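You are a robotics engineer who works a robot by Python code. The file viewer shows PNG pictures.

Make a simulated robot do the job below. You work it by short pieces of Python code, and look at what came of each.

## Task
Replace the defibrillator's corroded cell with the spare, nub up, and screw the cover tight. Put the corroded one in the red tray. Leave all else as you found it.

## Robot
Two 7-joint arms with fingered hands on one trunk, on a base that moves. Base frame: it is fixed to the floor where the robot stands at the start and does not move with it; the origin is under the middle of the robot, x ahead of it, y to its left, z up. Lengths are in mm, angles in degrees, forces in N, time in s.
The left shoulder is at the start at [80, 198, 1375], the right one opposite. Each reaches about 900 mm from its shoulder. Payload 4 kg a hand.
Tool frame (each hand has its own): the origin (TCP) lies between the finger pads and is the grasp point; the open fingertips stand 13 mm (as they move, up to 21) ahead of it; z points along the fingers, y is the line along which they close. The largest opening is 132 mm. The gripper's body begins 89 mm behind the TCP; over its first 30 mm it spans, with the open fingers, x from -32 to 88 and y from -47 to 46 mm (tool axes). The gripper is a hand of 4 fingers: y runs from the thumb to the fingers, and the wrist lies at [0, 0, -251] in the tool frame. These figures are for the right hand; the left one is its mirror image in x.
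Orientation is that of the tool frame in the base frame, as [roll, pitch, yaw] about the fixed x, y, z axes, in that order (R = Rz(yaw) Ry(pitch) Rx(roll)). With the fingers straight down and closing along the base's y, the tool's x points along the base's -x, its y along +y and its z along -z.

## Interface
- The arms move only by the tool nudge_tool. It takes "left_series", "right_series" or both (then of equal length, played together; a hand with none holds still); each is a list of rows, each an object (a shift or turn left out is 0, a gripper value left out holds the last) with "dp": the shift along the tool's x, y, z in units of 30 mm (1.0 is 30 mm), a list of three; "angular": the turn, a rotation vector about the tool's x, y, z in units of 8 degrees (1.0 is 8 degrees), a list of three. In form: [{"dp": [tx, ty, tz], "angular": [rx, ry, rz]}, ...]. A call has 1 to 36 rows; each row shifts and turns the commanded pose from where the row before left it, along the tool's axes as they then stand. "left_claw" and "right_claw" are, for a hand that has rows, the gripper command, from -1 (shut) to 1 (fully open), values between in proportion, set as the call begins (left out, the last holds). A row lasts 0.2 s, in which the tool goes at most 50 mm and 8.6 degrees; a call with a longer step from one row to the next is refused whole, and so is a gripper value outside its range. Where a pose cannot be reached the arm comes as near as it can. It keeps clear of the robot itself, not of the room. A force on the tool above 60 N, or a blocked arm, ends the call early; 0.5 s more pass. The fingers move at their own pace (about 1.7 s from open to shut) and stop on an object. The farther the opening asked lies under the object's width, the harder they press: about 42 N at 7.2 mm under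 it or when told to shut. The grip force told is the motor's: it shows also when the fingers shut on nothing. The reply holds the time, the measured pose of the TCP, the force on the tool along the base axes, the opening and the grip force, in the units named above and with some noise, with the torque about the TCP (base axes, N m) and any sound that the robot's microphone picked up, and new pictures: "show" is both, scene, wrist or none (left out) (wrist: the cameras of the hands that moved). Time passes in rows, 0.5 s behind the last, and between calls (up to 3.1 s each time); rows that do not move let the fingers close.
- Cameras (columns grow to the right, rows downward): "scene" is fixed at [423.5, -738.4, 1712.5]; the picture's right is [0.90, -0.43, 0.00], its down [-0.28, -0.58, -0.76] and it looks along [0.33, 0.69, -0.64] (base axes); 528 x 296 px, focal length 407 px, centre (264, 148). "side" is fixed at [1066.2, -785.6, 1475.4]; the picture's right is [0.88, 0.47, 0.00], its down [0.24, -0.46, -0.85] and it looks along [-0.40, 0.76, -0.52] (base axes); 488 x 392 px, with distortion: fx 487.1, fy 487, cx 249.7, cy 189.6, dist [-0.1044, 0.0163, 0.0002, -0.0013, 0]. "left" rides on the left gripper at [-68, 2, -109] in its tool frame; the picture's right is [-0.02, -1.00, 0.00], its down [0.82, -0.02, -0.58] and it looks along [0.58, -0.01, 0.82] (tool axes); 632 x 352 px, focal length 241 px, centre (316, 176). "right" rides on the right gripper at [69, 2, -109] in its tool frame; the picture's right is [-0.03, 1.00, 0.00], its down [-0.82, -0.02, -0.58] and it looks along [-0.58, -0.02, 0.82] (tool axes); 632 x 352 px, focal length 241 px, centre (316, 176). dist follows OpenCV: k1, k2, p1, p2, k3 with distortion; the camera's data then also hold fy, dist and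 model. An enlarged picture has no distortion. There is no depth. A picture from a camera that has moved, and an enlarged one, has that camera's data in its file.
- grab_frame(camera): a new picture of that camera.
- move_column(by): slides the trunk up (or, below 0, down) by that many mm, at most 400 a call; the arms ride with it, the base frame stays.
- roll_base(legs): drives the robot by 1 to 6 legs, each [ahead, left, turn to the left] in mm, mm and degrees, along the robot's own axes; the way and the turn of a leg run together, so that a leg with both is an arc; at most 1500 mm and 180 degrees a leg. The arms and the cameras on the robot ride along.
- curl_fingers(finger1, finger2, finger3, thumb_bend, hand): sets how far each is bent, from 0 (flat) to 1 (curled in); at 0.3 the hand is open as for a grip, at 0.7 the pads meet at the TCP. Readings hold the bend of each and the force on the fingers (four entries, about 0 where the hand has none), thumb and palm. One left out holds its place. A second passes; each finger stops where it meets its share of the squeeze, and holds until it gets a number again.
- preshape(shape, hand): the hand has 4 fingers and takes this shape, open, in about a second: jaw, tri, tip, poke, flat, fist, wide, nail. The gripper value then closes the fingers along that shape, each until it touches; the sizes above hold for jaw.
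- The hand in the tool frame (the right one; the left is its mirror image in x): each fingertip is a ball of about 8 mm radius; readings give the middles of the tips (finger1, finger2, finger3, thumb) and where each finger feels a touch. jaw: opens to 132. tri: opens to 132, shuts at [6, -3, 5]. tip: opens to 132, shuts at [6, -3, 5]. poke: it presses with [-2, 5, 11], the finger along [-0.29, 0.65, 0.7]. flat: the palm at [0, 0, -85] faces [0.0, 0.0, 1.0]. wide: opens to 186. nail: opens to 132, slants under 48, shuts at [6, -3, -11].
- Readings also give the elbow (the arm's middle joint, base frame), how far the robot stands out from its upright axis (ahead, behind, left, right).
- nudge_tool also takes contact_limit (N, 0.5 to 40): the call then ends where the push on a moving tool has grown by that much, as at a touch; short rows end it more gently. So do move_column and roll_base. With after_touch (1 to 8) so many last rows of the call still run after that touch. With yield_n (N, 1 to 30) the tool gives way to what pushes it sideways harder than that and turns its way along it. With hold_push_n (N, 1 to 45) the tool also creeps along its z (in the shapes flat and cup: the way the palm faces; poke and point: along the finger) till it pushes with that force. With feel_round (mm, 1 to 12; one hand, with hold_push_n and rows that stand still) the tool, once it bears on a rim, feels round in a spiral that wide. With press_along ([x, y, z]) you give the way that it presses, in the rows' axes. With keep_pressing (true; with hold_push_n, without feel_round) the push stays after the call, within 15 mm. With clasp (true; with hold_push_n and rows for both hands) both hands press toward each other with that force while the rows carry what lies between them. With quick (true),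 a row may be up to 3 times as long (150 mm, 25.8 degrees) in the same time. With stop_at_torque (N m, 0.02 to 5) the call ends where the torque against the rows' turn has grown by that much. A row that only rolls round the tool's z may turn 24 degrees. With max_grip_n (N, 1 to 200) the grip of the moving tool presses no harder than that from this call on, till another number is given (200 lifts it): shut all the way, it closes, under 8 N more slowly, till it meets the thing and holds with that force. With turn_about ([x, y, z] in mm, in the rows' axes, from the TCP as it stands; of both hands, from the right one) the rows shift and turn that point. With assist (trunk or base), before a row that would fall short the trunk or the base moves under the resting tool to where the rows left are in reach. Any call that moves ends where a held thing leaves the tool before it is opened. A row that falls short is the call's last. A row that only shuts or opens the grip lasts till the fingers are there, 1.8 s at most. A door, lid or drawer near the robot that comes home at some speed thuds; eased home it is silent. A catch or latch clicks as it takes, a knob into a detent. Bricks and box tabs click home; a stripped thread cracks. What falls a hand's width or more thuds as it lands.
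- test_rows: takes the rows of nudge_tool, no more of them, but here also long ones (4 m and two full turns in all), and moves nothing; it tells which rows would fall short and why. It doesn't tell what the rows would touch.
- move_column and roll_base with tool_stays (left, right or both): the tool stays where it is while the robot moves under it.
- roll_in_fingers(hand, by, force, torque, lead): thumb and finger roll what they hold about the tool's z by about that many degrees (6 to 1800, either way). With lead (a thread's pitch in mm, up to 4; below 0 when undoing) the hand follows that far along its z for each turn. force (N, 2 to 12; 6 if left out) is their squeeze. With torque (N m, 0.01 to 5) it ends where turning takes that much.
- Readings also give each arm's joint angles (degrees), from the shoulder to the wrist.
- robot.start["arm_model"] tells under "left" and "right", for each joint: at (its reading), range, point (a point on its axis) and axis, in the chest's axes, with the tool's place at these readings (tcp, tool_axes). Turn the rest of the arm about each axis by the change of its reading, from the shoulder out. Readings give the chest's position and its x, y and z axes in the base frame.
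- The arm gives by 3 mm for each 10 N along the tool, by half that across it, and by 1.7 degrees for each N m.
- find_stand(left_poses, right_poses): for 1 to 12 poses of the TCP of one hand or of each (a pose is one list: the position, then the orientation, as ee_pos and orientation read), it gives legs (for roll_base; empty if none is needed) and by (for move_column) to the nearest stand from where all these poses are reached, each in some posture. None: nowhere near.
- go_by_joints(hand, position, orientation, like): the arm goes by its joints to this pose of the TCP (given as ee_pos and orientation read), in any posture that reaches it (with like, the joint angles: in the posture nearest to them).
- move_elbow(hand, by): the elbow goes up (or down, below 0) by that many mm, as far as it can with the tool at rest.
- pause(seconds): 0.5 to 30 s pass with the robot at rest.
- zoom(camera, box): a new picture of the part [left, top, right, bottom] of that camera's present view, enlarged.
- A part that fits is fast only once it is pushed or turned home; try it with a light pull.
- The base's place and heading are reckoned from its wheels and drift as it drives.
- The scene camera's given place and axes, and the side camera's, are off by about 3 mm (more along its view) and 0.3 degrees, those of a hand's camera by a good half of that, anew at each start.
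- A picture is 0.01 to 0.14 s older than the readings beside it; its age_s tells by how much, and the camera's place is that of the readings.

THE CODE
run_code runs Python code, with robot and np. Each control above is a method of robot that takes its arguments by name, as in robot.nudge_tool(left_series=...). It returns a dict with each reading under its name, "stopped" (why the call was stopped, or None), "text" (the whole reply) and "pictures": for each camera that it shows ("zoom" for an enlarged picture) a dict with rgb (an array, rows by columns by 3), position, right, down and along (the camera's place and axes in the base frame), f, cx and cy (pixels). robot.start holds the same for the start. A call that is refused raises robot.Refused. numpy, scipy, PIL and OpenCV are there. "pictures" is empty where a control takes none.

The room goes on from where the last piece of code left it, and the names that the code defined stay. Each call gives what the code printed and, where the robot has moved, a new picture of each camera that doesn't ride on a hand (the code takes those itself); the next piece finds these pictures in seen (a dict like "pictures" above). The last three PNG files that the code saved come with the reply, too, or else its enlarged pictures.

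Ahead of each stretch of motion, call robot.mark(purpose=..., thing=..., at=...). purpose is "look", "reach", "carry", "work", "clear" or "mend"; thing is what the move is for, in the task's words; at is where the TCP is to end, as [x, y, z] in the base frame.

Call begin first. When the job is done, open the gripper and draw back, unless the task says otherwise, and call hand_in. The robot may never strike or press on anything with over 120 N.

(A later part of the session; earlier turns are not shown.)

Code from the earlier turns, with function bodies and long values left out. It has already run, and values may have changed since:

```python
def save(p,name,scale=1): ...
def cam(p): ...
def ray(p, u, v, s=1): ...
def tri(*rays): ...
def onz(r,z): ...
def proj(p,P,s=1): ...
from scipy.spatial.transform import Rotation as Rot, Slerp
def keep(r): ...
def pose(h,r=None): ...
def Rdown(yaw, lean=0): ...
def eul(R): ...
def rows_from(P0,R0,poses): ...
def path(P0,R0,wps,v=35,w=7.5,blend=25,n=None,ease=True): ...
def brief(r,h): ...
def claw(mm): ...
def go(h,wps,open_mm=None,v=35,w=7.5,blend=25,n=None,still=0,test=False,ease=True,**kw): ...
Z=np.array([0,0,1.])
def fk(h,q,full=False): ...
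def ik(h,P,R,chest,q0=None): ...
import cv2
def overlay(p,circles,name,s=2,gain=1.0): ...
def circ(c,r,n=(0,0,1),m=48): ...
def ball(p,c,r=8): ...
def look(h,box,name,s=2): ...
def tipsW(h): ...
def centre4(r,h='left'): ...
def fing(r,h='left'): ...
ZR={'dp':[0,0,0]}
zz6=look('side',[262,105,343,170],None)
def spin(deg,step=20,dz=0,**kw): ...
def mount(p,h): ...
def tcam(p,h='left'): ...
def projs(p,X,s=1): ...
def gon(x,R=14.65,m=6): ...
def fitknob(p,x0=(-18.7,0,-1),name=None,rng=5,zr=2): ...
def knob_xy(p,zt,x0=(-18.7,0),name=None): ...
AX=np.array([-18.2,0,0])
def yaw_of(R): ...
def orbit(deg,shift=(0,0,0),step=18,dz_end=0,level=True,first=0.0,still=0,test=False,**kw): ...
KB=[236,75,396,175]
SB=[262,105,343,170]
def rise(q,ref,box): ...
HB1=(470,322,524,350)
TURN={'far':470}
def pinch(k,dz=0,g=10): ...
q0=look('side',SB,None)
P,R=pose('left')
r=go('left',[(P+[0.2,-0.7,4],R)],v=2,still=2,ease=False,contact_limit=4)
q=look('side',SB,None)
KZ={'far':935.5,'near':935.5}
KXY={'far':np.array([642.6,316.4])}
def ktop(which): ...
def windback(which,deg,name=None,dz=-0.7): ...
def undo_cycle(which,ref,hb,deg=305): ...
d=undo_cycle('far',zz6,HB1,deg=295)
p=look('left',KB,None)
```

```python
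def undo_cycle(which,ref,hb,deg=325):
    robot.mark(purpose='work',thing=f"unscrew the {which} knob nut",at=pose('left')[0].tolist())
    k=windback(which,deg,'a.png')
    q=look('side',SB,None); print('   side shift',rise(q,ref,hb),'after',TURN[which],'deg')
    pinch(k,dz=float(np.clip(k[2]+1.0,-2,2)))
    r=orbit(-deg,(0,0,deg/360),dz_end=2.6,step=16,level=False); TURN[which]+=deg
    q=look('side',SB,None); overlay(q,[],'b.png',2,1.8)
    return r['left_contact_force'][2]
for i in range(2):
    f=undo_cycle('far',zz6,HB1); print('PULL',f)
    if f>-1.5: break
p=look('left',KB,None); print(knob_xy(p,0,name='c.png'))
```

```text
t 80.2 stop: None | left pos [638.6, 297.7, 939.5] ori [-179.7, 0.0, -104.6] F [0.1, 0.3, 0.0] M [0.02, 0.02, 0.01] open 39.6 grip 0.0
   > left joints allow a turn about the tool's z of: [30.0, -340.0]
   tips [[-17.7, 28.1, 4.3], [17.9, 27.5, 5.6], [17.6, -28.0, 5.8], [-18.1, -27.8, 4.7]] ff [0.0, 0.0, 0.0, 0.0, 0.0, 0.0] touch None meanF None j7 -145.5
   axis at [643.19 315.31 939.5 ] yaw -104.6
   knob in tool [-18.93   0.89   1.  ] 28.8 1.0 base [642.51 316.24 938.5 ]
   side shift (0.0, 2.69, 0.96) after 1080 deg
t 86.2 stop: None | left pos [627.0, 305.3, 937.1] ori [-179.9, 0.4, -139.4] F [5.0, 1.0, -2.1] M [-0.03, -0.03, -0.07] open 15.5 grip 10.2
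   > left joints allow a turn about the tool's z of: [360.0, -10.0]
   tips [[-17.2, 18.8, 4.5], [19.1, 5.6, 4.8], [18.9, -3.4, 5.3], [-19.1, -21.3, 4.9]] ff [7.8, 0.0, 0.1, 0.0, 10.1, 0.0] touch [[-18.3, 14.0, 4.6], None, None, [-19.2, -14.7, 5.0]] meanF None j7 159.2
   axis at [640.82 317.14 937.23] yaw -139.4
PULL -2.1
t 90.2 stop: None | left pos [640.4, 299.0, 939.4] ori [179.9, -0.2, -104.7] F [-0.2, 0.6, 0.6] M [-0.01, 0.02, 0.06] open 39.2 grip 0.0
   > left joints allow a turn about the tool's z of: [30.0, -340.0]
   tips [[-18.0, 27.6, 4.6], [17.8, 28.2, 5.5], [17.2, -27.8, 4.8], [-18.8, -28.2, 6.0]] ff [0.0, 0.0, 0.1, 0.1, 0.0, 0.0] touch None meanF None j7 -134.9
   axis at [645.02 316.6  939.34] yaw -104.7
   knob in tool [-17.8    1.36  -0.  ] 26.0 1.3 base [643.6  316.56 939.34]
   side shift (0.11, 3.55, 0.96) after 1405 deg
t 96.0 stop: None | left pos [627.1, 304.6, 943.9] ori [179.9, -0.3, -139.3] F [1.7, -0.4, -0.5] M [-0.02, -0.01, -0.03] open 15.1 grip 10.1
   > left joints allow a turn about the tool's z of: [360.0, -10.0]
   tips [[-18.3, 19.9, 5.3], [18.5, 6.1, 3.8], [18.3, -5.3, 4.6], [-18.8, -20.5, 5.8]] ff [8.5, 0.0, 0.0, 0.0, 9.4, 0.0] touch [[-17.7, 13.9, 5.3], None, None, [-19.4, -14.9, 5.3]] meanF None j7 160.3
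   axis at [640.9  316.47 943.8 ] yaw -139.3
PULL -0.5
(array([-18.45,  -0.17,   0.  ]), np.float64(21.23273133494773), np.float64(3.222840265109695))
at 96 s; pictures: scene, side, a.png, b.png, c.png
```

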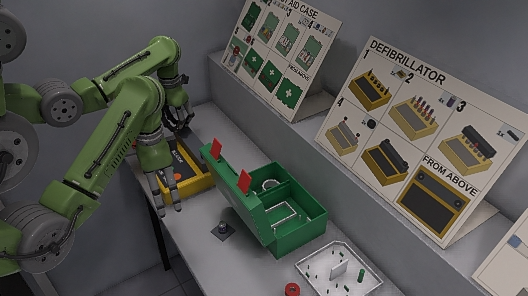

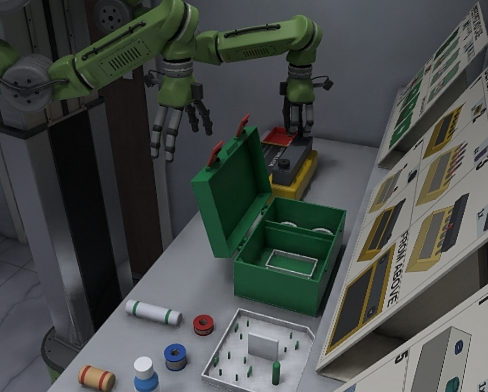

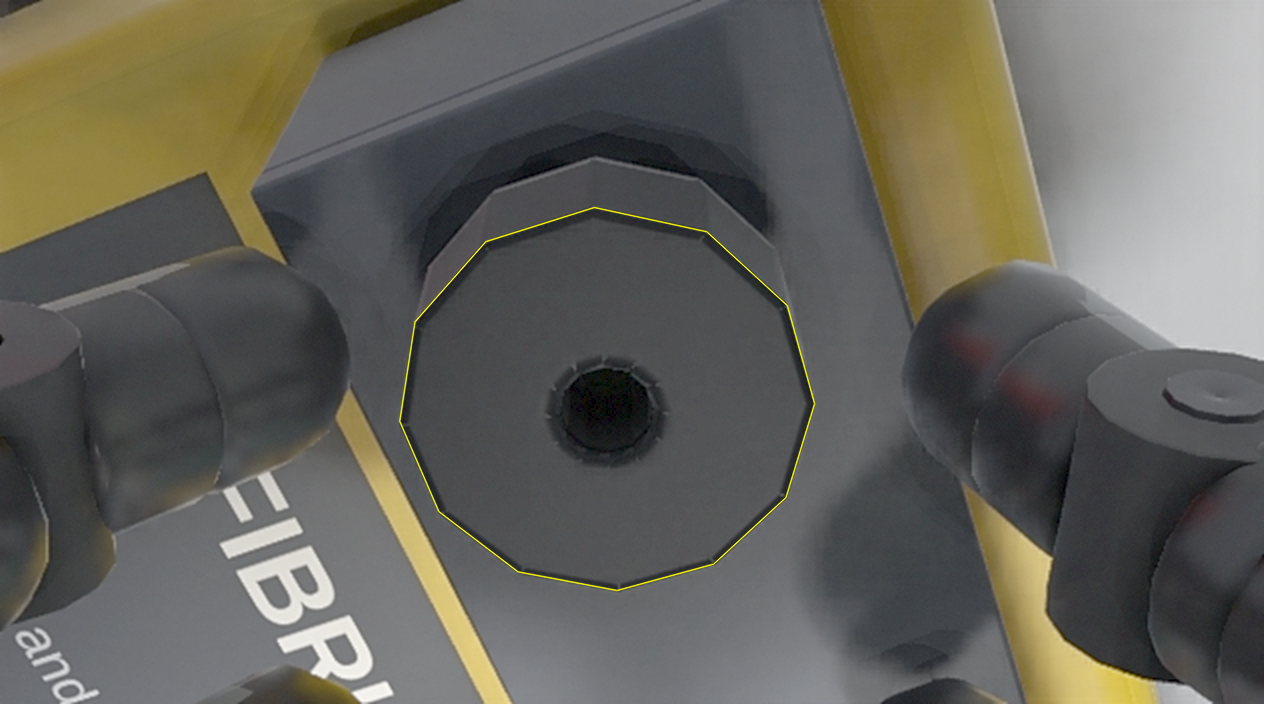

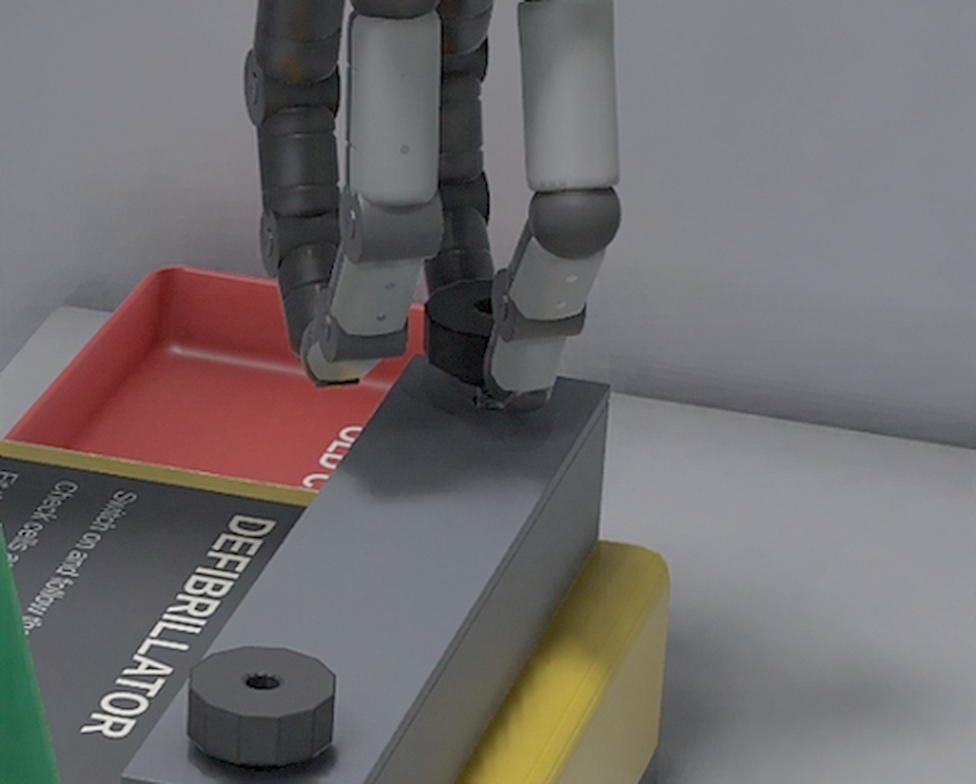

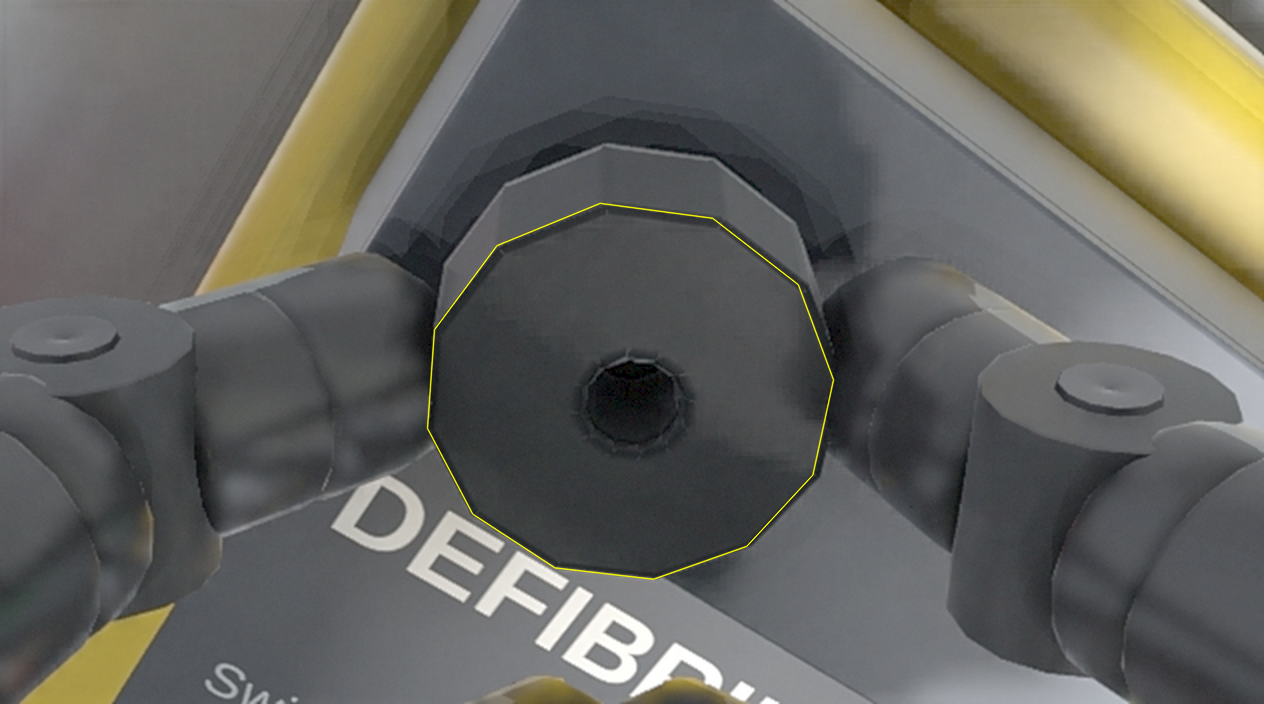

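```python
def at_axis(A,yaw): R=Rdown(yaw); return (np.array(A,float)-R.apply(AX),R)
P,R=pose('left'); A=P+R.apply(AX); y=yaw_of(R)%360
PK={'far':np.array([632.,438.])}
robot.mark(purpose='carry',thing="far knob nut, to the table",at=at_axis([632,438,838],97.3)[0].tolist())
wps=[at_axis([642.2,316.4,A[2]+10],y),at_axis([642,318,A[2]+26],y-6),at_axis([636,400,965],150),at_axis([632,438,915],110),at_axis([632,438,850],97.3)]
P0,R0=pose('left'); ps=path(P0,R0,wps[:1],v=4,ease=False)+path(*wps[0],wps[1:],v=24,w=7.3,blend=14)
rows=rows_from(P0,R0,ps); print(len(rows),robot.test_rows(left_series=rows)['text'])
r=keep(robot.nudge_tool(left_series=rows)); brief(r,'left'); fing(r)
p=look('left',KB,None); print(knob_xy(p,0,name='c.png'))
q=look('side',[262,105,343,170],None); overlay(q,[],'a.png',2,1.8)
q=look('scene',[150,90,238,140],None); overlay(q,[],'b.png',2,1.8)
```

```text
23 every row is in reach
left fingertips at the last pose, as now bent (base frame): [[653.0, 441.0, 844.0], [635.0, 475.0, 845.0], [624.0, 473.0, 845.0], [613.0, 435.0, 843.0]]
t 101.2 stop: None | left pos [630.7, 456.8, 846.7] ori [179.8, 0.0, 97.3] F [-0.2, -0.6, -0.5] M [0.01, 0.0, 0.02] open 15.1 grip 10.1
   > left joints allow a turn about the tool's z of: [190.0, -160.0]
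   tips [[-18.3, 19.9, 5.3], [18.5, 6.1, 3.8], [18.3, -5.3, 4.6], [-18.8, -20.5, 5.8]] ff [8.9, 0.1, 0.0, 0.1, 8.9, 0.1] touch [[-19.4, 13.5, 4.8], None, None, [-19.4, -15.2, 5.6]] meanF None j7 13.1
(array([-18.45,  -0.06,   0.  ]), np.float64(12.312708221385737), np.float64(2.2355876609554493))
at 101 s; pictures: scene, side, c.png, a.png, b.png
```

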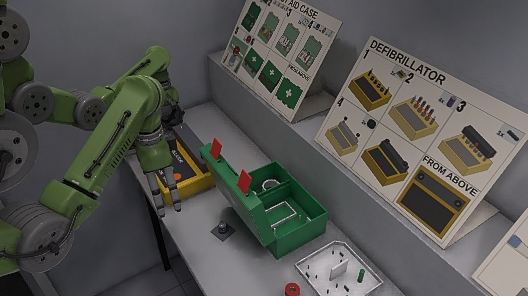

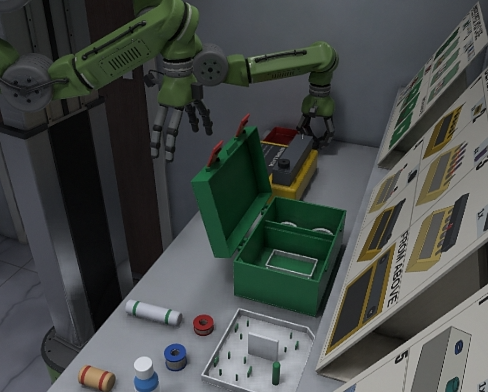

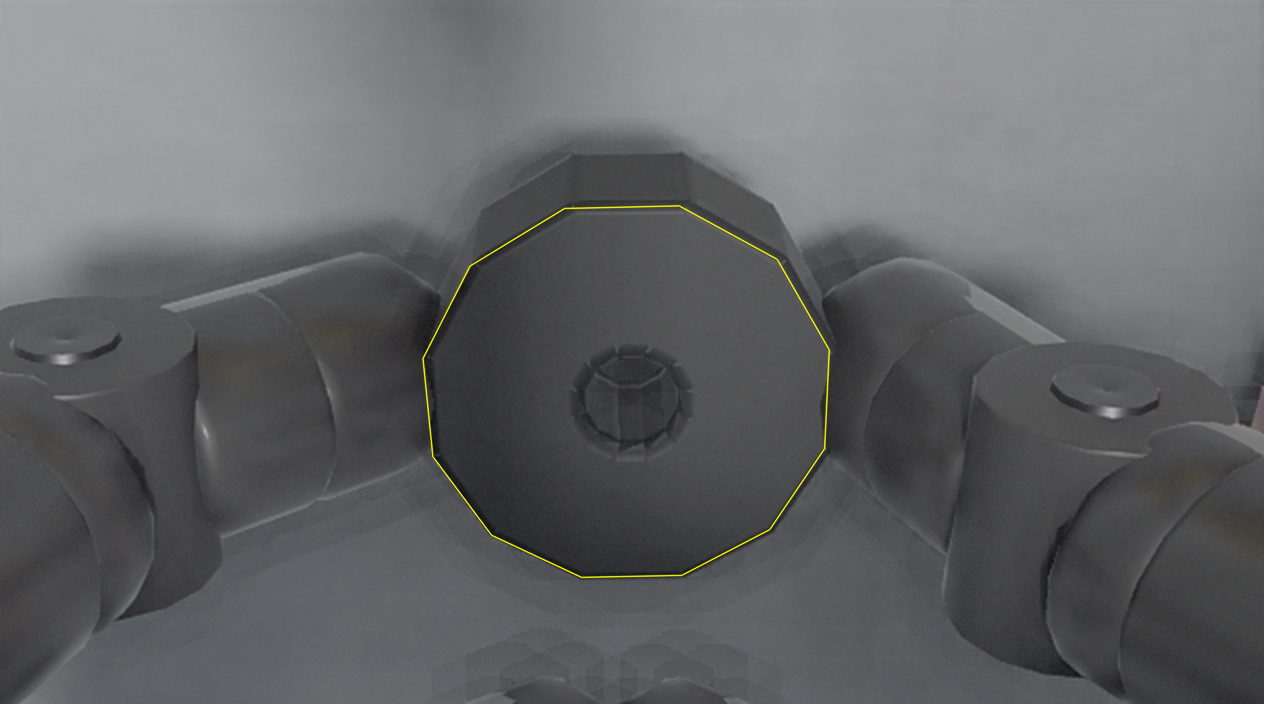

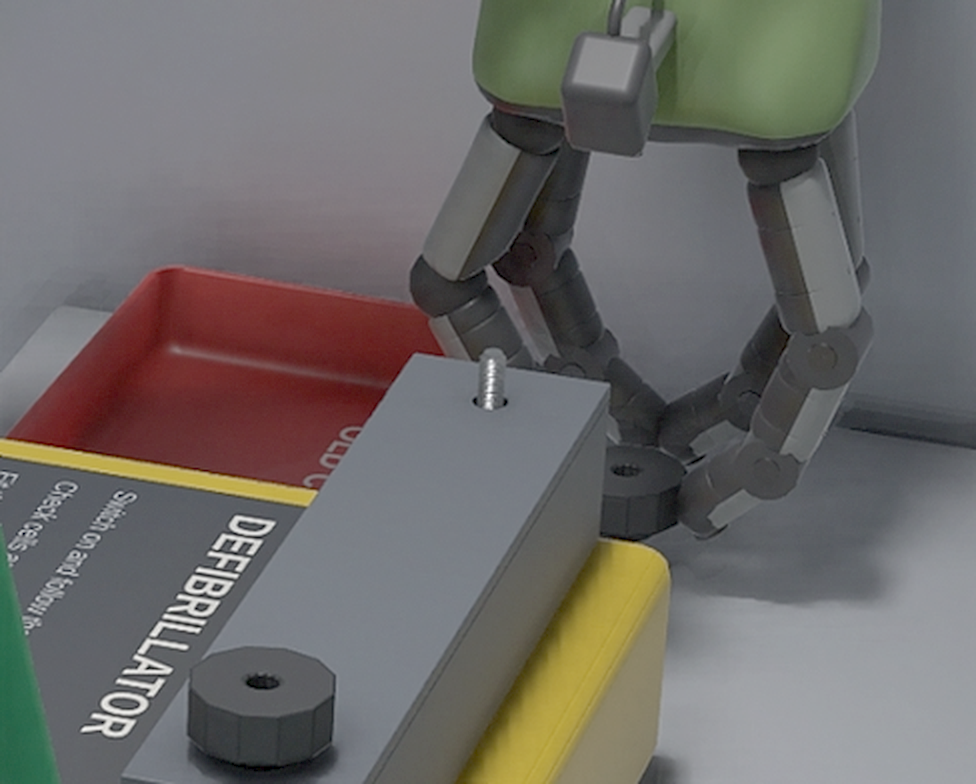

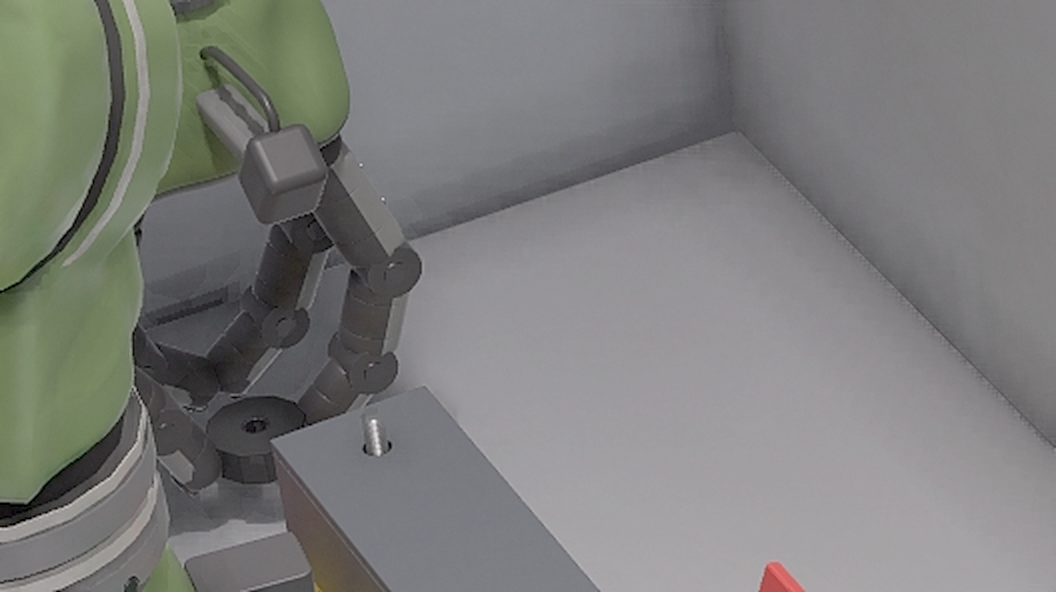

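```python
r=keep(robot.nudge_tool(left_series=[{'dp':[0,0,2/30]}]*10,contact_limit=2)); brief(r,'left'); fing(r)
p=look('left',KB,None); print(knob_xy(p,0,name='c.png'))
q=look('side',[282,115,363,180],None); overlay(q,[],'a.png',2,1.8)
print(r['chest position'])
```

```text
t 103.5 stop: stopped in row 9 (left hand): the force on the tool changed by as much as was asked; the commanded pose now lies on the row's line, as far along as the tool got | left pos [630.0, 457.0, 835.7] ori [179.7, 0.1, 97.3] F [0.6, 0.6, -0.6] M [0.02, 0.0, -0.01] open 15.1 grip 9.8
   > left joints allow a turn about the tool's z of: [180.0, -170.0]
   > stopped in row 9 (left hand): the force on the tool changed by as much as was asked; the commanded pose now lies on the row's line, as far along as the tool got
   tips [[-18.3, 19.9, 5.3], [18.5, 6.1, 3.8], [18.3, -5.3, 4.6], [-18.8, -20.5, 5.8]] ff [9.5, 0.0, 0.0, 0.0, 9.3, 0.0] touch [[-19.0, 13.2, 4.8], None, None, [-19.0, -15.3, 5.4]] meanF None j7 11.5
(array([-18.24,  -0.09,   0.  ]), np.float64(14.247594280257584), np.float64(2.007496114520734))
[187.3, -0.2, 1370.1]
at 103 s; pictures: scene, side, c.png, a.png
```

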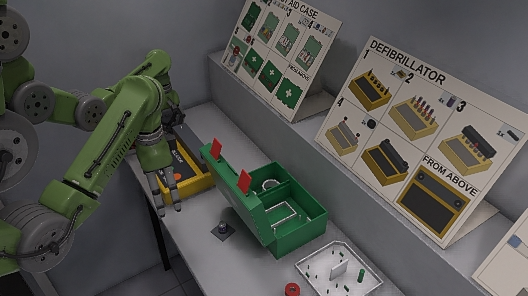

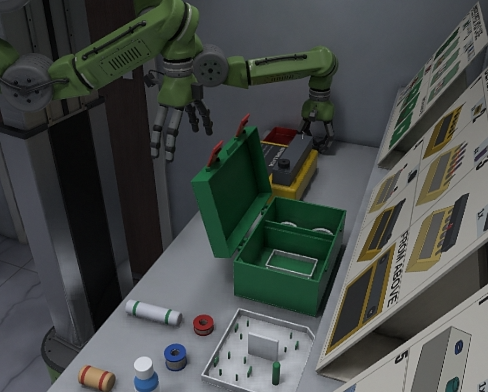

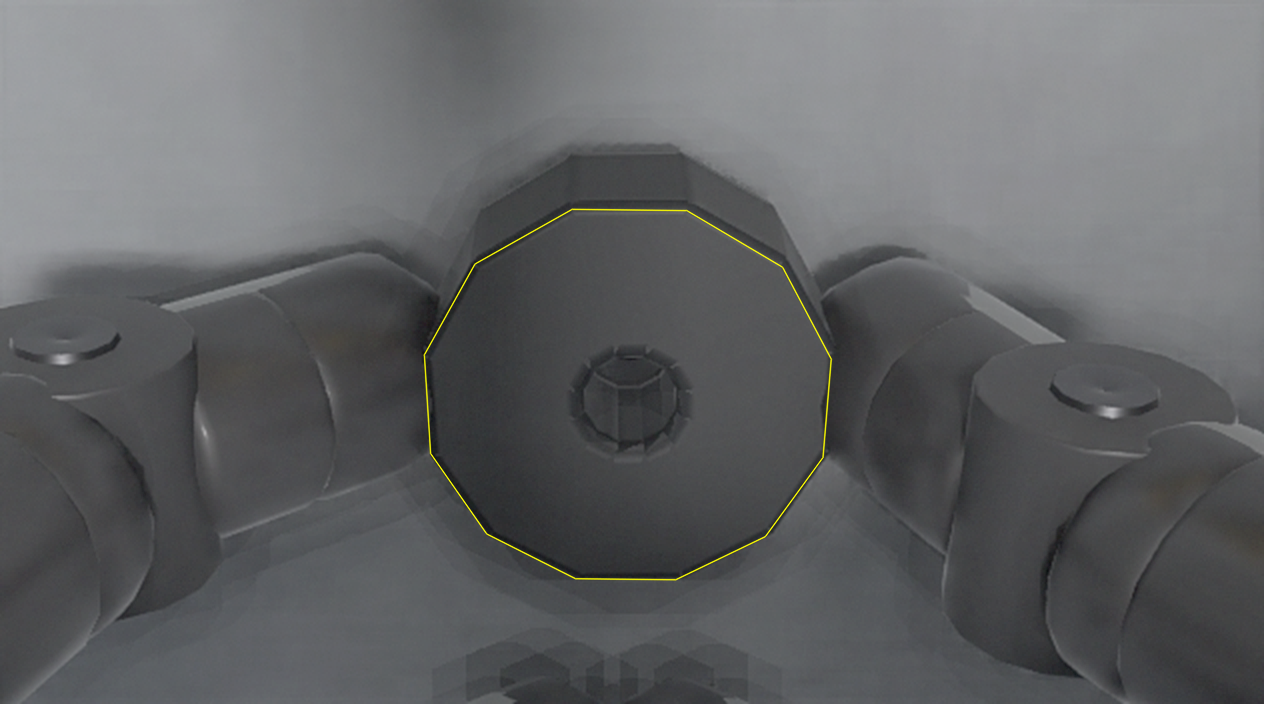

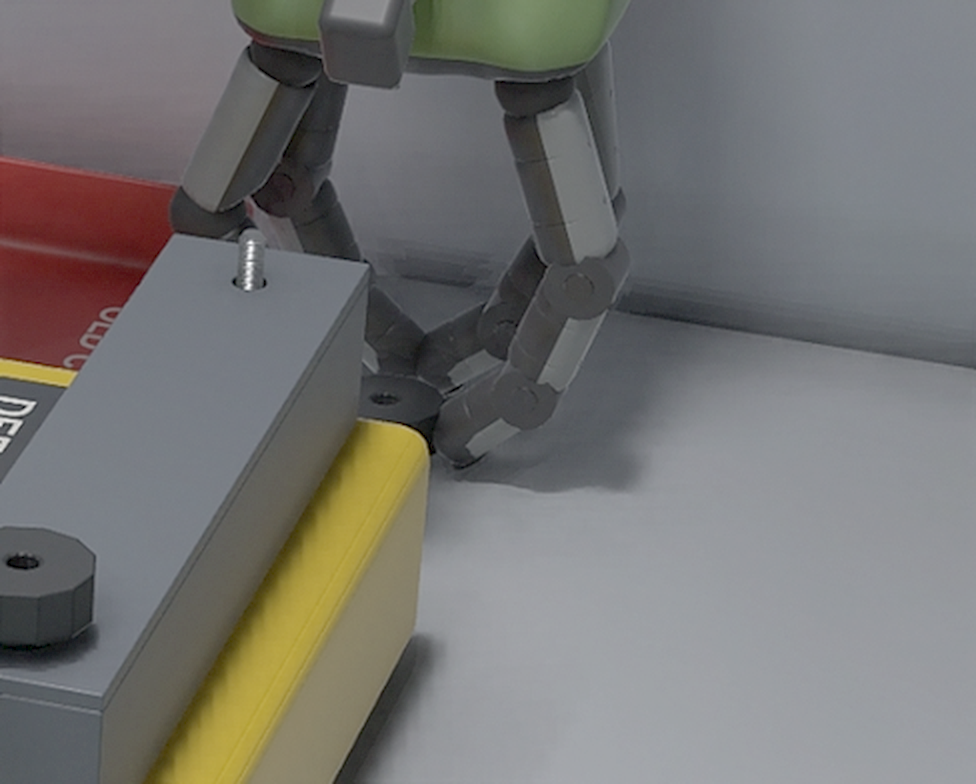

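```python
PK['far']=np.r_[(pose('left')[0]+pose('left')[1].apply(AX))]; print(PK)
robot.mark(purpose='clear',thing="far knob nut on the table",at=[630.,457.,900.])
r=keep(robot.nudge_tool(left_series=[ZR],left_claw=claw(42))); brief(r,'left')
p=look('left',KB,None); k=knob_xy(p,1)[0]; P,R=pose('left'); print(k,P+R.apply(k))
KXY['near']=np.array([664.6,142.2]); TURN['near']=0
robot.mark(purpose='reach',thing="near knob nut of the cover",at=at_axis([664.6,142.2,935],-105)[0].tolist())
A=P+R.apply(AX)
wps=[at_axis(A+[0,0,30],97.3),at_axis(A+[2,-4,115],75),at_axis([645,340,985],10),at_axis([660,180,985],-80),at_axis([664.6,142.2,962],-105)]
ps=path(P,R,wps,v=26,w=8.0,blend=18); rows=rows_from(P,R,ps); print(len(rows),robot.test_rows(left_series=rows)['text'])
print(max(np.linalg.norm(x['angular'])*8 for x in rows))
```

```text
{'far': array([632.31, 438.95, 835.73])}
t 105.0 stop: None | left pos [629.8, 457.0, 835.6] ori [179.7, 0.0, 97.3] F [-0.4, -0.1, -0.1] M [-0.02, -0.04, 0.03] open 41.2 grip 0.0
   > left joints allow a turn about the tool's z of: [180.0, -170.0]
[-17.76  -0.31   1.  ] [631.75 439.35 834.6 ]
29 every row is in reach
left fingertips at the last pose, as now bent (base frame): [[636.0, 149.0, 956.0], [628.0, 114.0, 956.0], [682.0, 99.0, 956.0], [693.0, 134.0, 955.0]]
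8.01781737193765
at 105 s; pictures: scene, side, 119_zoom.png
```

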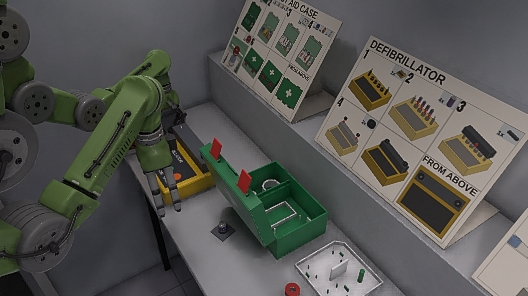

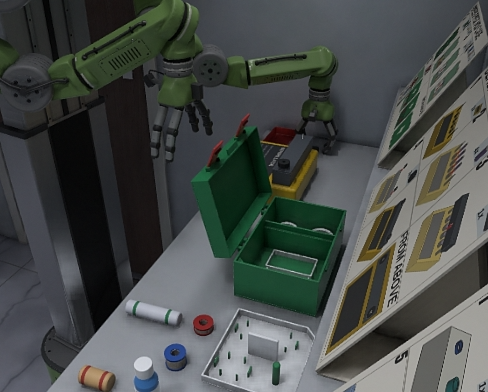

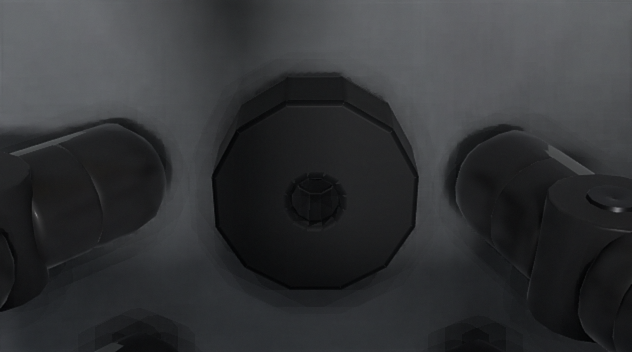

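```python
CMD={'left':pose('left'),'right':pose('right')}
def run(h,poses,still=0,open_mm=None,pre=0,quiet=False,**kw):
    P0,R0=CMD[h]; rows=[ZR]*pre+rows_from(P0,R0,poses)+[ZR]*still
    if open_mm is not None: kw[h+'_claw']=claw(open_mm)
    r=keep(getattr(robot,'nudge_tool')(**{h+'_series':rows},**kw))
    if r['stopped'] or 'hold_push_n' in kw: CMD[h]=pose(h)
    elif poses: CMD[h]=poses[-1]
    Pm,Rm=pose(h)
    print('t',r['t'],h,'pos',Pm,'ori',r[h+'_orientation'],'meas-cmd',Pm-CMD[h][0],np.degrees((Rm*CMD[h][1].inv()).as_rotvec()),'F',r[h+'_contact_force'],r.get(h+'_mean force'),'M',r[h+'_moment'],'open',r[h+'_opening'],'grip',r[h+'_finger_force'],'chest z',r['chest position'][2])
    for l in r['text'].split('\n'):
        if not (l.startswith(('left_','right_','t:','trunk','robot x','stands','chest','left joints','right joints'))) and l.strip(): print('   >',l)
    return r
r=run('left',ps,still=2)
p=look('left',[246,60,386,150],None); P,R=pose('left'); zt=P[2]-935.5
k,ph,zf=knob_xy(p,zt,name='a.png'); print(k,ph,zf,P+R.apply(k),CMD['left'][0]+CMD['left'][1].apply(k))
SB2=[245,125,326,190]
q=look('side',SB2,None); overlay(q,[(ball(q,t),(0,255,0)) for t in tipsW('left')]+[(circ(P+R.apply(k),14.65),(255,255,0))],'b.png',2,1.8); ref2=q
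```

```text
t 111.2 left pos [657.8 124.5 960.8] ori [179.6, -0.3, -105.2] meas-cmd [-2.09 -0.12 -1.2 ] [-0.19  0.46 -0.2 ] F [-0.7, -0.3, 0.3] [-0.2, -0.5, 0.05] M [0.0, 0.0, -0.01] open 40.6 grip 0.1 chest z 1373.0
[-20.74  -1.33  25.3 ] 8.24246588582266 29.31438263531959 [664.31 144.08 935.38] [666.54 144.31 936.7 ]
at 111 s; pictures: scene, side, a.png, b.png
```

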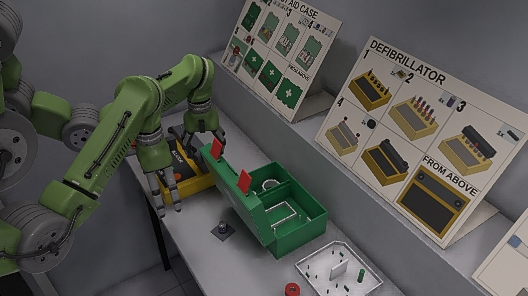

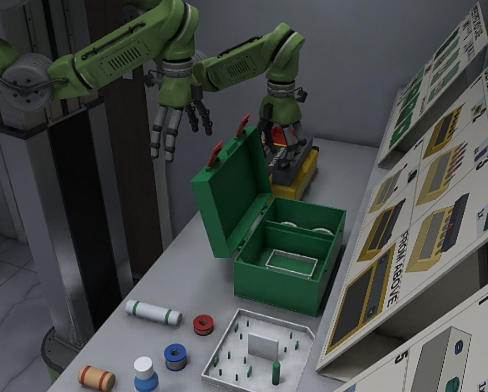

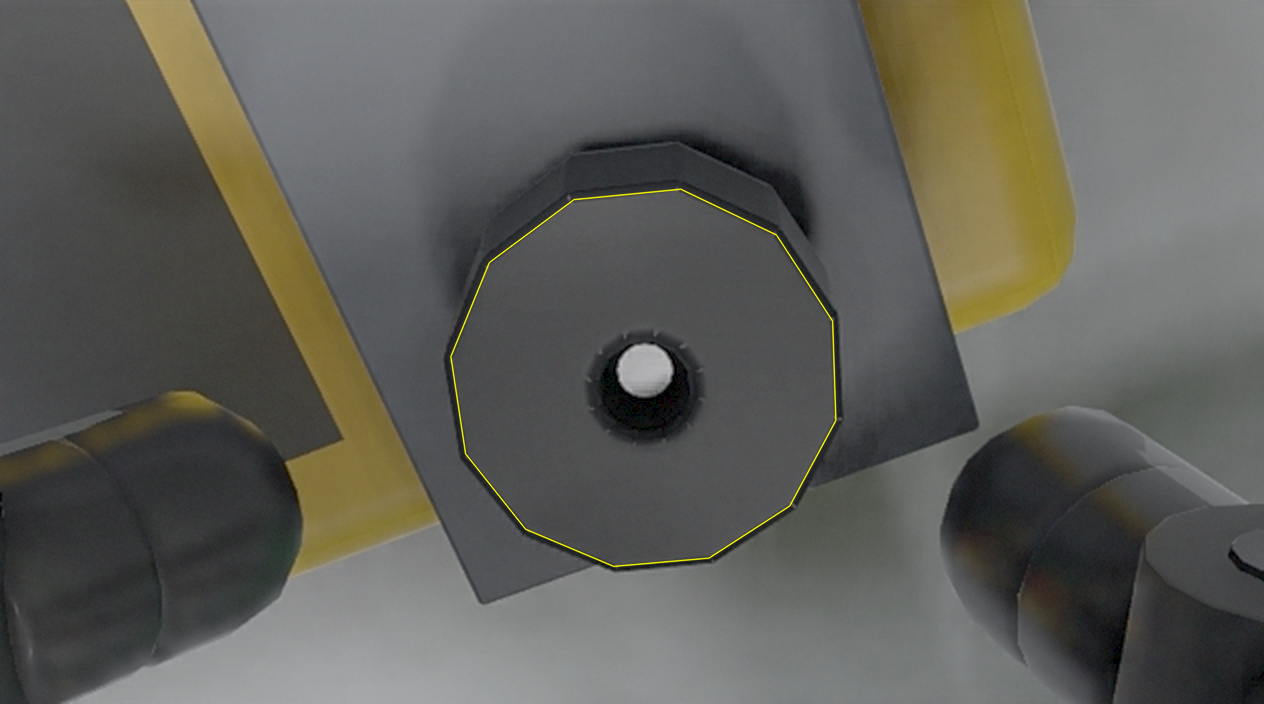

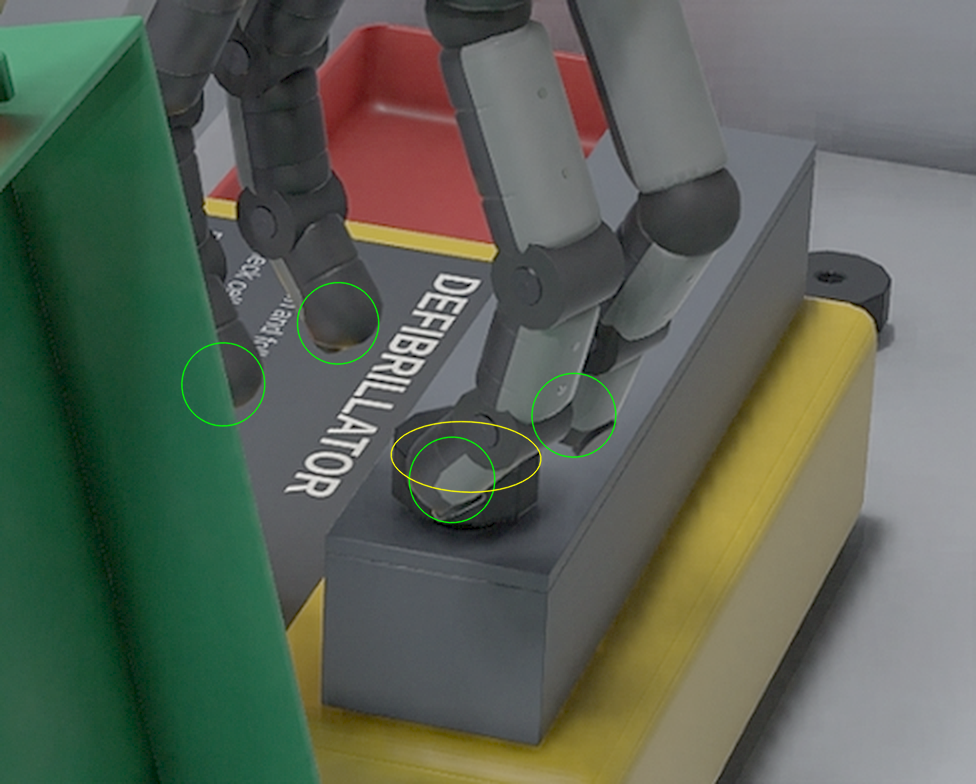

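```python
def rel(h,d,n=None,v=10):
    P0,R0=CMD[h]; return path(P0,R0,[(P0+R0.apply(d),R0)],v=v,n=n)
def orb(deg,shift=(0,0,0),step=16,dz_end=0,first=0.0,start=None):
    P0,R0=start or CMD['left']; A0=P0+R0.apply(AX)
    n=int(np.ceil(abs(deg)/step))+(1 if abs(deg)>3*step else 0); wt=np.ones(n)
    if abs(deg)>3*step: wt[0]=wt[-1]=0.5
    s=np.cumsum(wt)/wt.sum(); poses=[]
    for i,f in enumerate(s):
        g=first*min(1,(i+1)/2)+(1-first)*f
        R=Rot.from_euler('z',-deg*f,degrees=True)*R0
        A=A0+np.array(shift)*g+Z*dz_end*max(0,(i+1-(n-3))/3)
        poses.append((A-R.apply(AX),R))
    return poses
def axis_torque(r):
    P,R=pose('left',r); F=np.array(r['left_contact_force']); M=np.array(r['left_moment'])
    return round(float((M-np.cross(R.apply(AX)/1000,F))[2]),3)
KXY['near']=np.array([664.3,144.1])
robot.mark(purpose='reach',thing="near knob nut of the cover",at=at_axis([664.3,144.1,935],-105)[0].tolist())
P0,R0=CMD['left']
r=run('left',path(P0,R0,[(P0+R0.apply([-2.5,-1.3,10]),R0),(P0+R0.apply([-2.5,-1.3,26]),R0)],v=8,blend=4))
p=look('left',KB,None); P,R=pose('left'); k,ph,zf=knob_xy(p,P[2]-935.5,name='a.png'); print(k,ph,zf,P+R.apply(k))
ref2=look('side',SB2,None); overlay(ref2,[],'b.png',2,1.8)
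robot.mark(purpose='work',thing="unscrew the near knob nut",at=at_axis([664.3,144.1,936],220)[0].tolist())
r=run('left',rel('left',[np.clip(k[0]-AX[0],-2,2),np.clip(k[1],-2,2),0],n=1),still=4,left_claw=-1,max_grip_n=12); fing(r); print(axis_torque(r))
r=run('left',orb(-8,step=4)); fing(r); print(axis_torque(r))
p=look('left',KB,None); P,R=pose('left'); print(knob_xy(p,P[2]-935.5,name='c.png'))
```

```text
t 113.1 left pos [660.6 125.4 934.7] ori [179.7, -0.3, -105.1] meas-cmd [-1.19 -1.3  -1.3 ] [-0.21  0.37 -0.1 ] F [-0.1, -0.1, 0.5] None M [-0.05, 0.02, -0.01] open 40.6 grip 0.1 chest z 1374.3
[-19.36   0.62  -0.8 ] 7.871947656182366 3.4230056374097275 [665.05 144.26 935.4 ]
t 114.5 left pos [661.1 126.4 934.7] ori [179.7, -0.3, -105.2] meas-cmd [-0.39 -1.58 -1.3 ] [-0.21  0.37 -0.2 ] F [-0.3, -0.9, 1.5] [0.16, -0.12, 0.39] M [0.0, -0.01, -0.02] open 19.5 grip 0.1 chest z 1374.3
   tips [[-18.7, 22.9, 5.1], [17.6, 10.7, 4.5], [18.4, -11.3, 4.8], [-18.9, -21.1, 6.5]] ff [0.2, 0.0, 0.0, 0.0, 0.5, 0.0] touch [[-19.6, 16.8, 5.4], None, None, [-18.1, -13.7, 6.6]] meanF [0.16, -0.12, 0.39] j7 -121.7
-0.021
t 115.6 left pos [663.7 125.9 935.4] ori [179.8, 0.0, -97.3] meas-cmd [-0.28 -1.6  -0.6 ] [ 0.02  0.2  -0.3 ] F [1.2, 2.0, -0.3] None M [-0.03, 0.02, -0.04] open 16.5 grip 11.9 chest z 1374.3
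   tips [[-18.1, 20.8, 4.0], [17.8, 4.8, 3.9], [18.0, -6.4, 4.3], [-18.5, -18.4, 5.1]] ff [10.2, 0.1, 0.0, 0.1, 11.5, 0.0] touch [[-18.2, 14.6, 3.8], None, None, [-19.7, -14.3, 4.9]] meanF None j7 -115.3
-0.023
(array([-18.38,   0.8 ,  -0.1 ]), np.float64(13.629573600885584), np.float64(3.164898253721947))
at 116 s; pictures: scene, side, a.png, b.png, c.png
```

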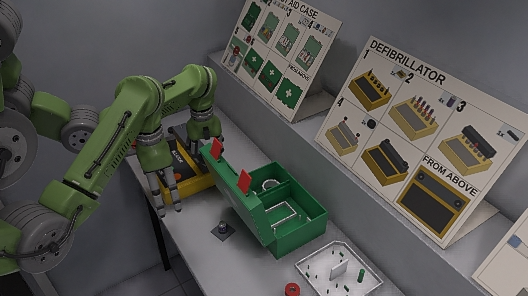

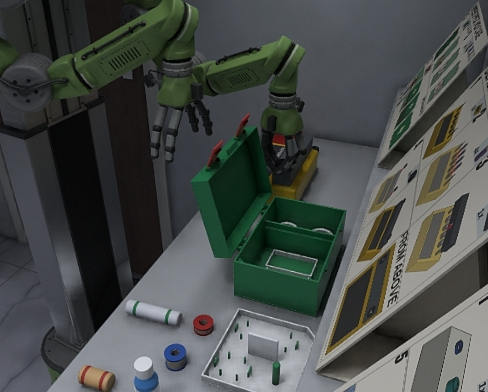

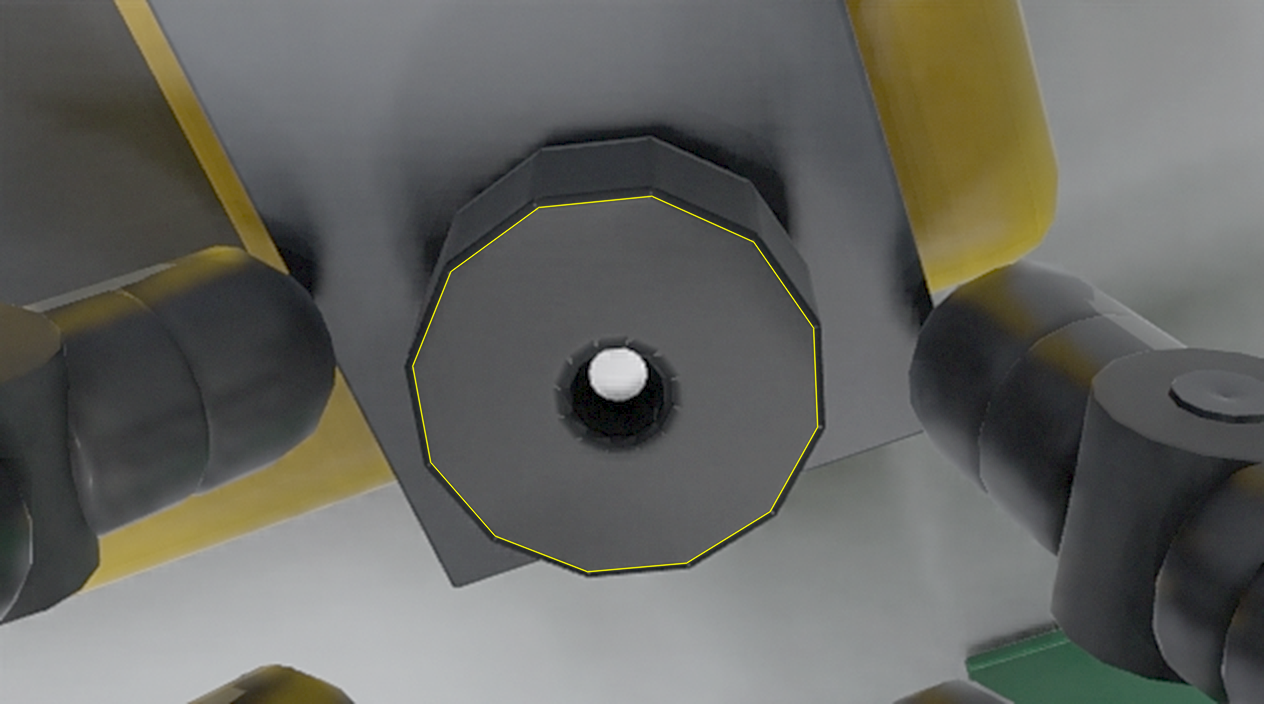

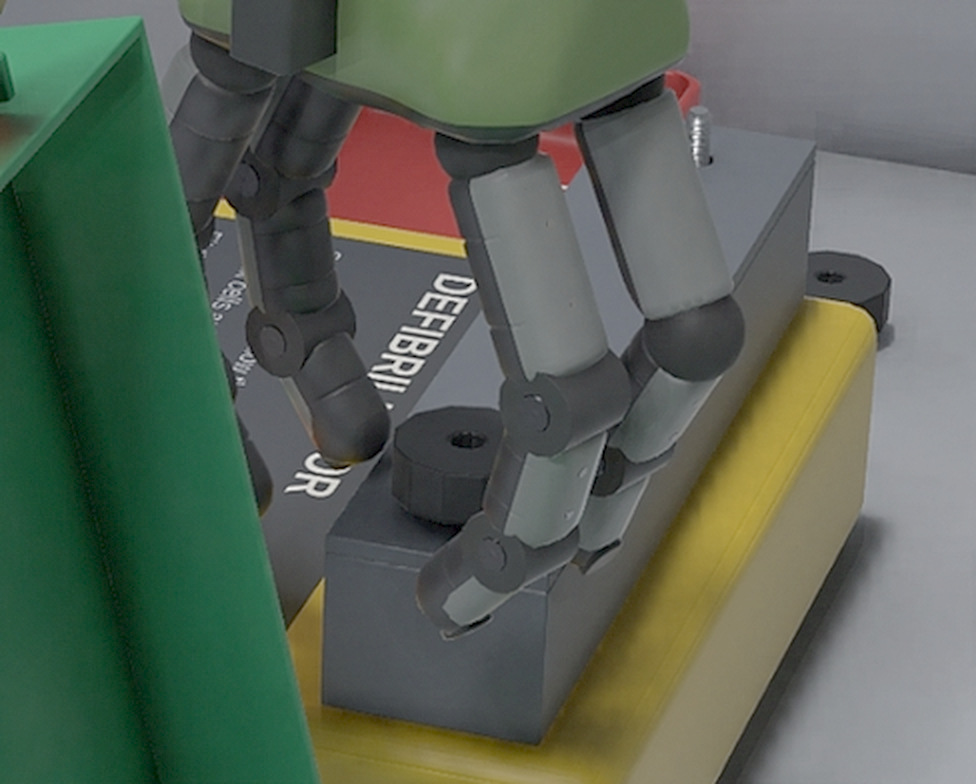

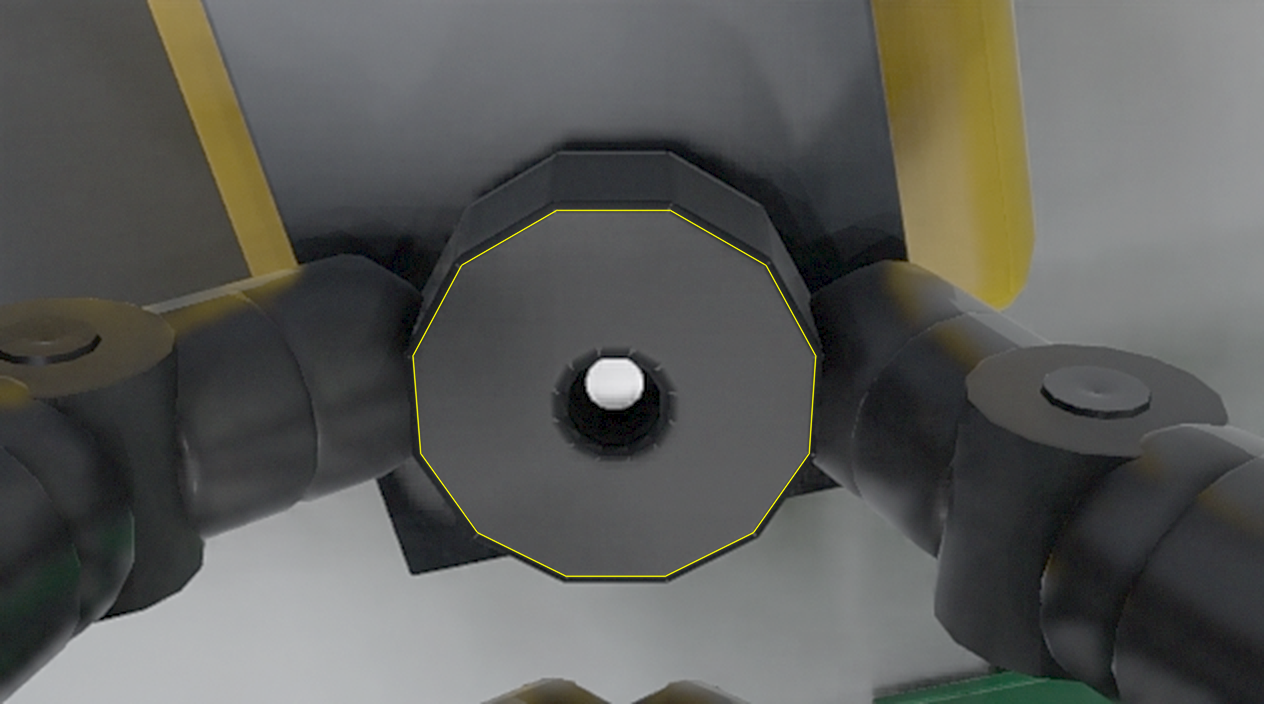

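```python
HB2=(438,424,494,456)
def stroke_undo(which,deg,pull=0):
    r=run('left',orb(-deg,(0,0,deg/360),dz_end=pull),quick=True); fing(r); TURN[which]+=deg; return r
def back_and_pinch(which,deg,ref,hb,box,g=10,dz=-0.7,sign=1):
    r=run('left',orb(sign*deg,step=20),open_mm=38,quick=True)
    P,R=pose('left'); zt=P[2]-ktop(which)
    p=look('left',KB,None); k,ph,zf=knob_xy(p,zt,name='a.png')
    q=look('side',box,None); overlay(q,[],'b.png',2,1.8)
    print('   knob in tool',k,round(ph,1),round(zf,1),'base',P+R.apply(k),'side',rise(q,ref,hb),'after',TURN[which])
    d=[np.clip(0.7*(k[0]-AX[0]),-2,2),np.clip(0.7*k[1],-2,2),np.clip(0.6*(zt-dz),-2,2)]
    r=run('left',rel('left',d,n=1),still=5,left_claw=-1,max_grip_n=g)
TURN['near']=2
stroke_undo('near',317)
for i in range(3):
    back_and_pinch('near',325,ref2,HB2,SB2)
    r=stroke_undo('near',325)
    if r['stopped']: break
p=look('left',KB,None); print(knob_xy(p,0,name='c.png'))
```

```text
t 120.1 left pos [650.3 134.  936.6] ori [-180.0, 0.0, -146.8] meas-cmd [-1.96  0.14 -0.28] [-0.  -0.  -6.8] F [-0.6, -0.5, 0.9] None M [0.03, -0.02, -0.03] open 16.1 grip 12.3 chest z 1375.2
   > left hand out of reach, approached as far as the arm can: row 21 (row 21: joint 3, 7 at its end (1 is at the shoulder); short by 3.0 mm and 7.0 degrees)
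   tips [[-18.3, 21.4, 5.6], [17.8, 4.8, 3.9], [18.0, -6.4, 4.3], [-18.5, -18.4, 5.1]] ff [11.2, 0.0, 0.0, 0.1, 11.7, 0.1] touch [[-17.9, 16.2, 5.3], None, None, [-18.6, -13.3, 5.1]] meanF None j7 173.9
t 124.1 left pos [660.8 130.9 935.2] ori [179.9, -0.1, -112.0] meas-cmd [-0.69  2.92 -1.68] [-0.06  0.13 -7.  ] F [2.3, 4.5, -0.1] None M [0.06, -0.04, 0.12] open 31.1 grip 2.7 chest z 1370.3
   knob in tool [-19.48   4.99  -1.19] 13.9 -5.8 base [663.48 150.83 936.36] side (-3.3, -2.69, 0.37) after 319
t 125.6 left pos [660.5 124.8 935.5] ori [179.9, -0.5, -112.7] meas-cmd [ 0.71 -4.57 -1.67] [-0.44  0.26 -7.7 ] F [4.9, -8.3, -1.8] [5.48, -6.33, -2.72] M [-0.01, -0.01, -0.08] open 11.5 grip 10.1 chest z 1370.6
t 130.4 left pos [649.7 144.9 936.2] ori [179.6, 0.0, -147.2] meas-cmd [-0.86  9.65 -1.88] [ 0.32  0.24 -7.2 ] F [-1.7, 16.0, 2.8] None M [0.16, 0.01, -0.02] open 2.1 grip 10.0 chest z 1376.0
   tips [[-18.5, 8.6, 5.5], [17.6, 2.2, 3.9], [17.7, -2.8, 1.2], [-20.1, -1.0, 0.7]] ff [27.7, 20.7, 10.5, 0.0, 9.5, 0.0] touch [[-14.5, 7.7, 5.5], [13.9, 3.1, 4.1], [13.6, -1.7, 3.1], [-15.2, -1.1, 0.5]] meanF None j7 172.2
t 135.2 left pos [657.3 128.8 935.2] ori [179.7, -0.3, -111.9] meas-cmd [-2.49 -0.57 -2.88] [-0.19  0.38 -6.9 ] F [0.1, -0.6, 1.1] None M [-0.01, -0.01, 0.0] open 36.8 grip 0.1 chest z 1372.1
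   knob in tool [-24.69  -4.53  -2.09] 21.6 -1.5 base [670.72 150.02 937.14] side (-1.65, 6.23, 0.38) after 644
t 137.1 left pos [658.8 129.3 935.8] ori [179.8, -0.3, -111.9] meas-cmd [-3.44 -1.48 -3.11] [-0.22  0.28 -6.9 ] F [0.5, -2.5, -0.9] [0.15, -0.44, 0.11] M [-0.06, 0.01, -0.02] open 1.8 grip 5.5 chest z 1371.8
t 138.5 left pos [675.7 126.4 935.5] ori [179.7, -0.2, -69.8] meas-cmd [0. 0. 0.] [0. 0. 0.] F [1.3, -2.6, 0.3] None M [0.01, 0.01, 0.0] open 0.0 grip 10.1 chest z 1369.4
   > stopped in row 5 (left hand): the held thing left the tool; the commanded pose is now the measured one
   tips [[-17.2, 12.3, 2.7], [17.8, 4.8, 5.0], [18.3, -4.9, 4.0], [-17.5, -0.1, 2.9]] ff [0.0, 0.1, 0.0, 0.0, 0.1, 0.0] touch None meanF None j7 -93.5
(array([-22.46,  -5.38,   0.  ]), np.float64(24.513498879609422), np.float64(1.5724287638126553))
at 138 s; pictures: scene, side, a.png, b.png, c.png
```

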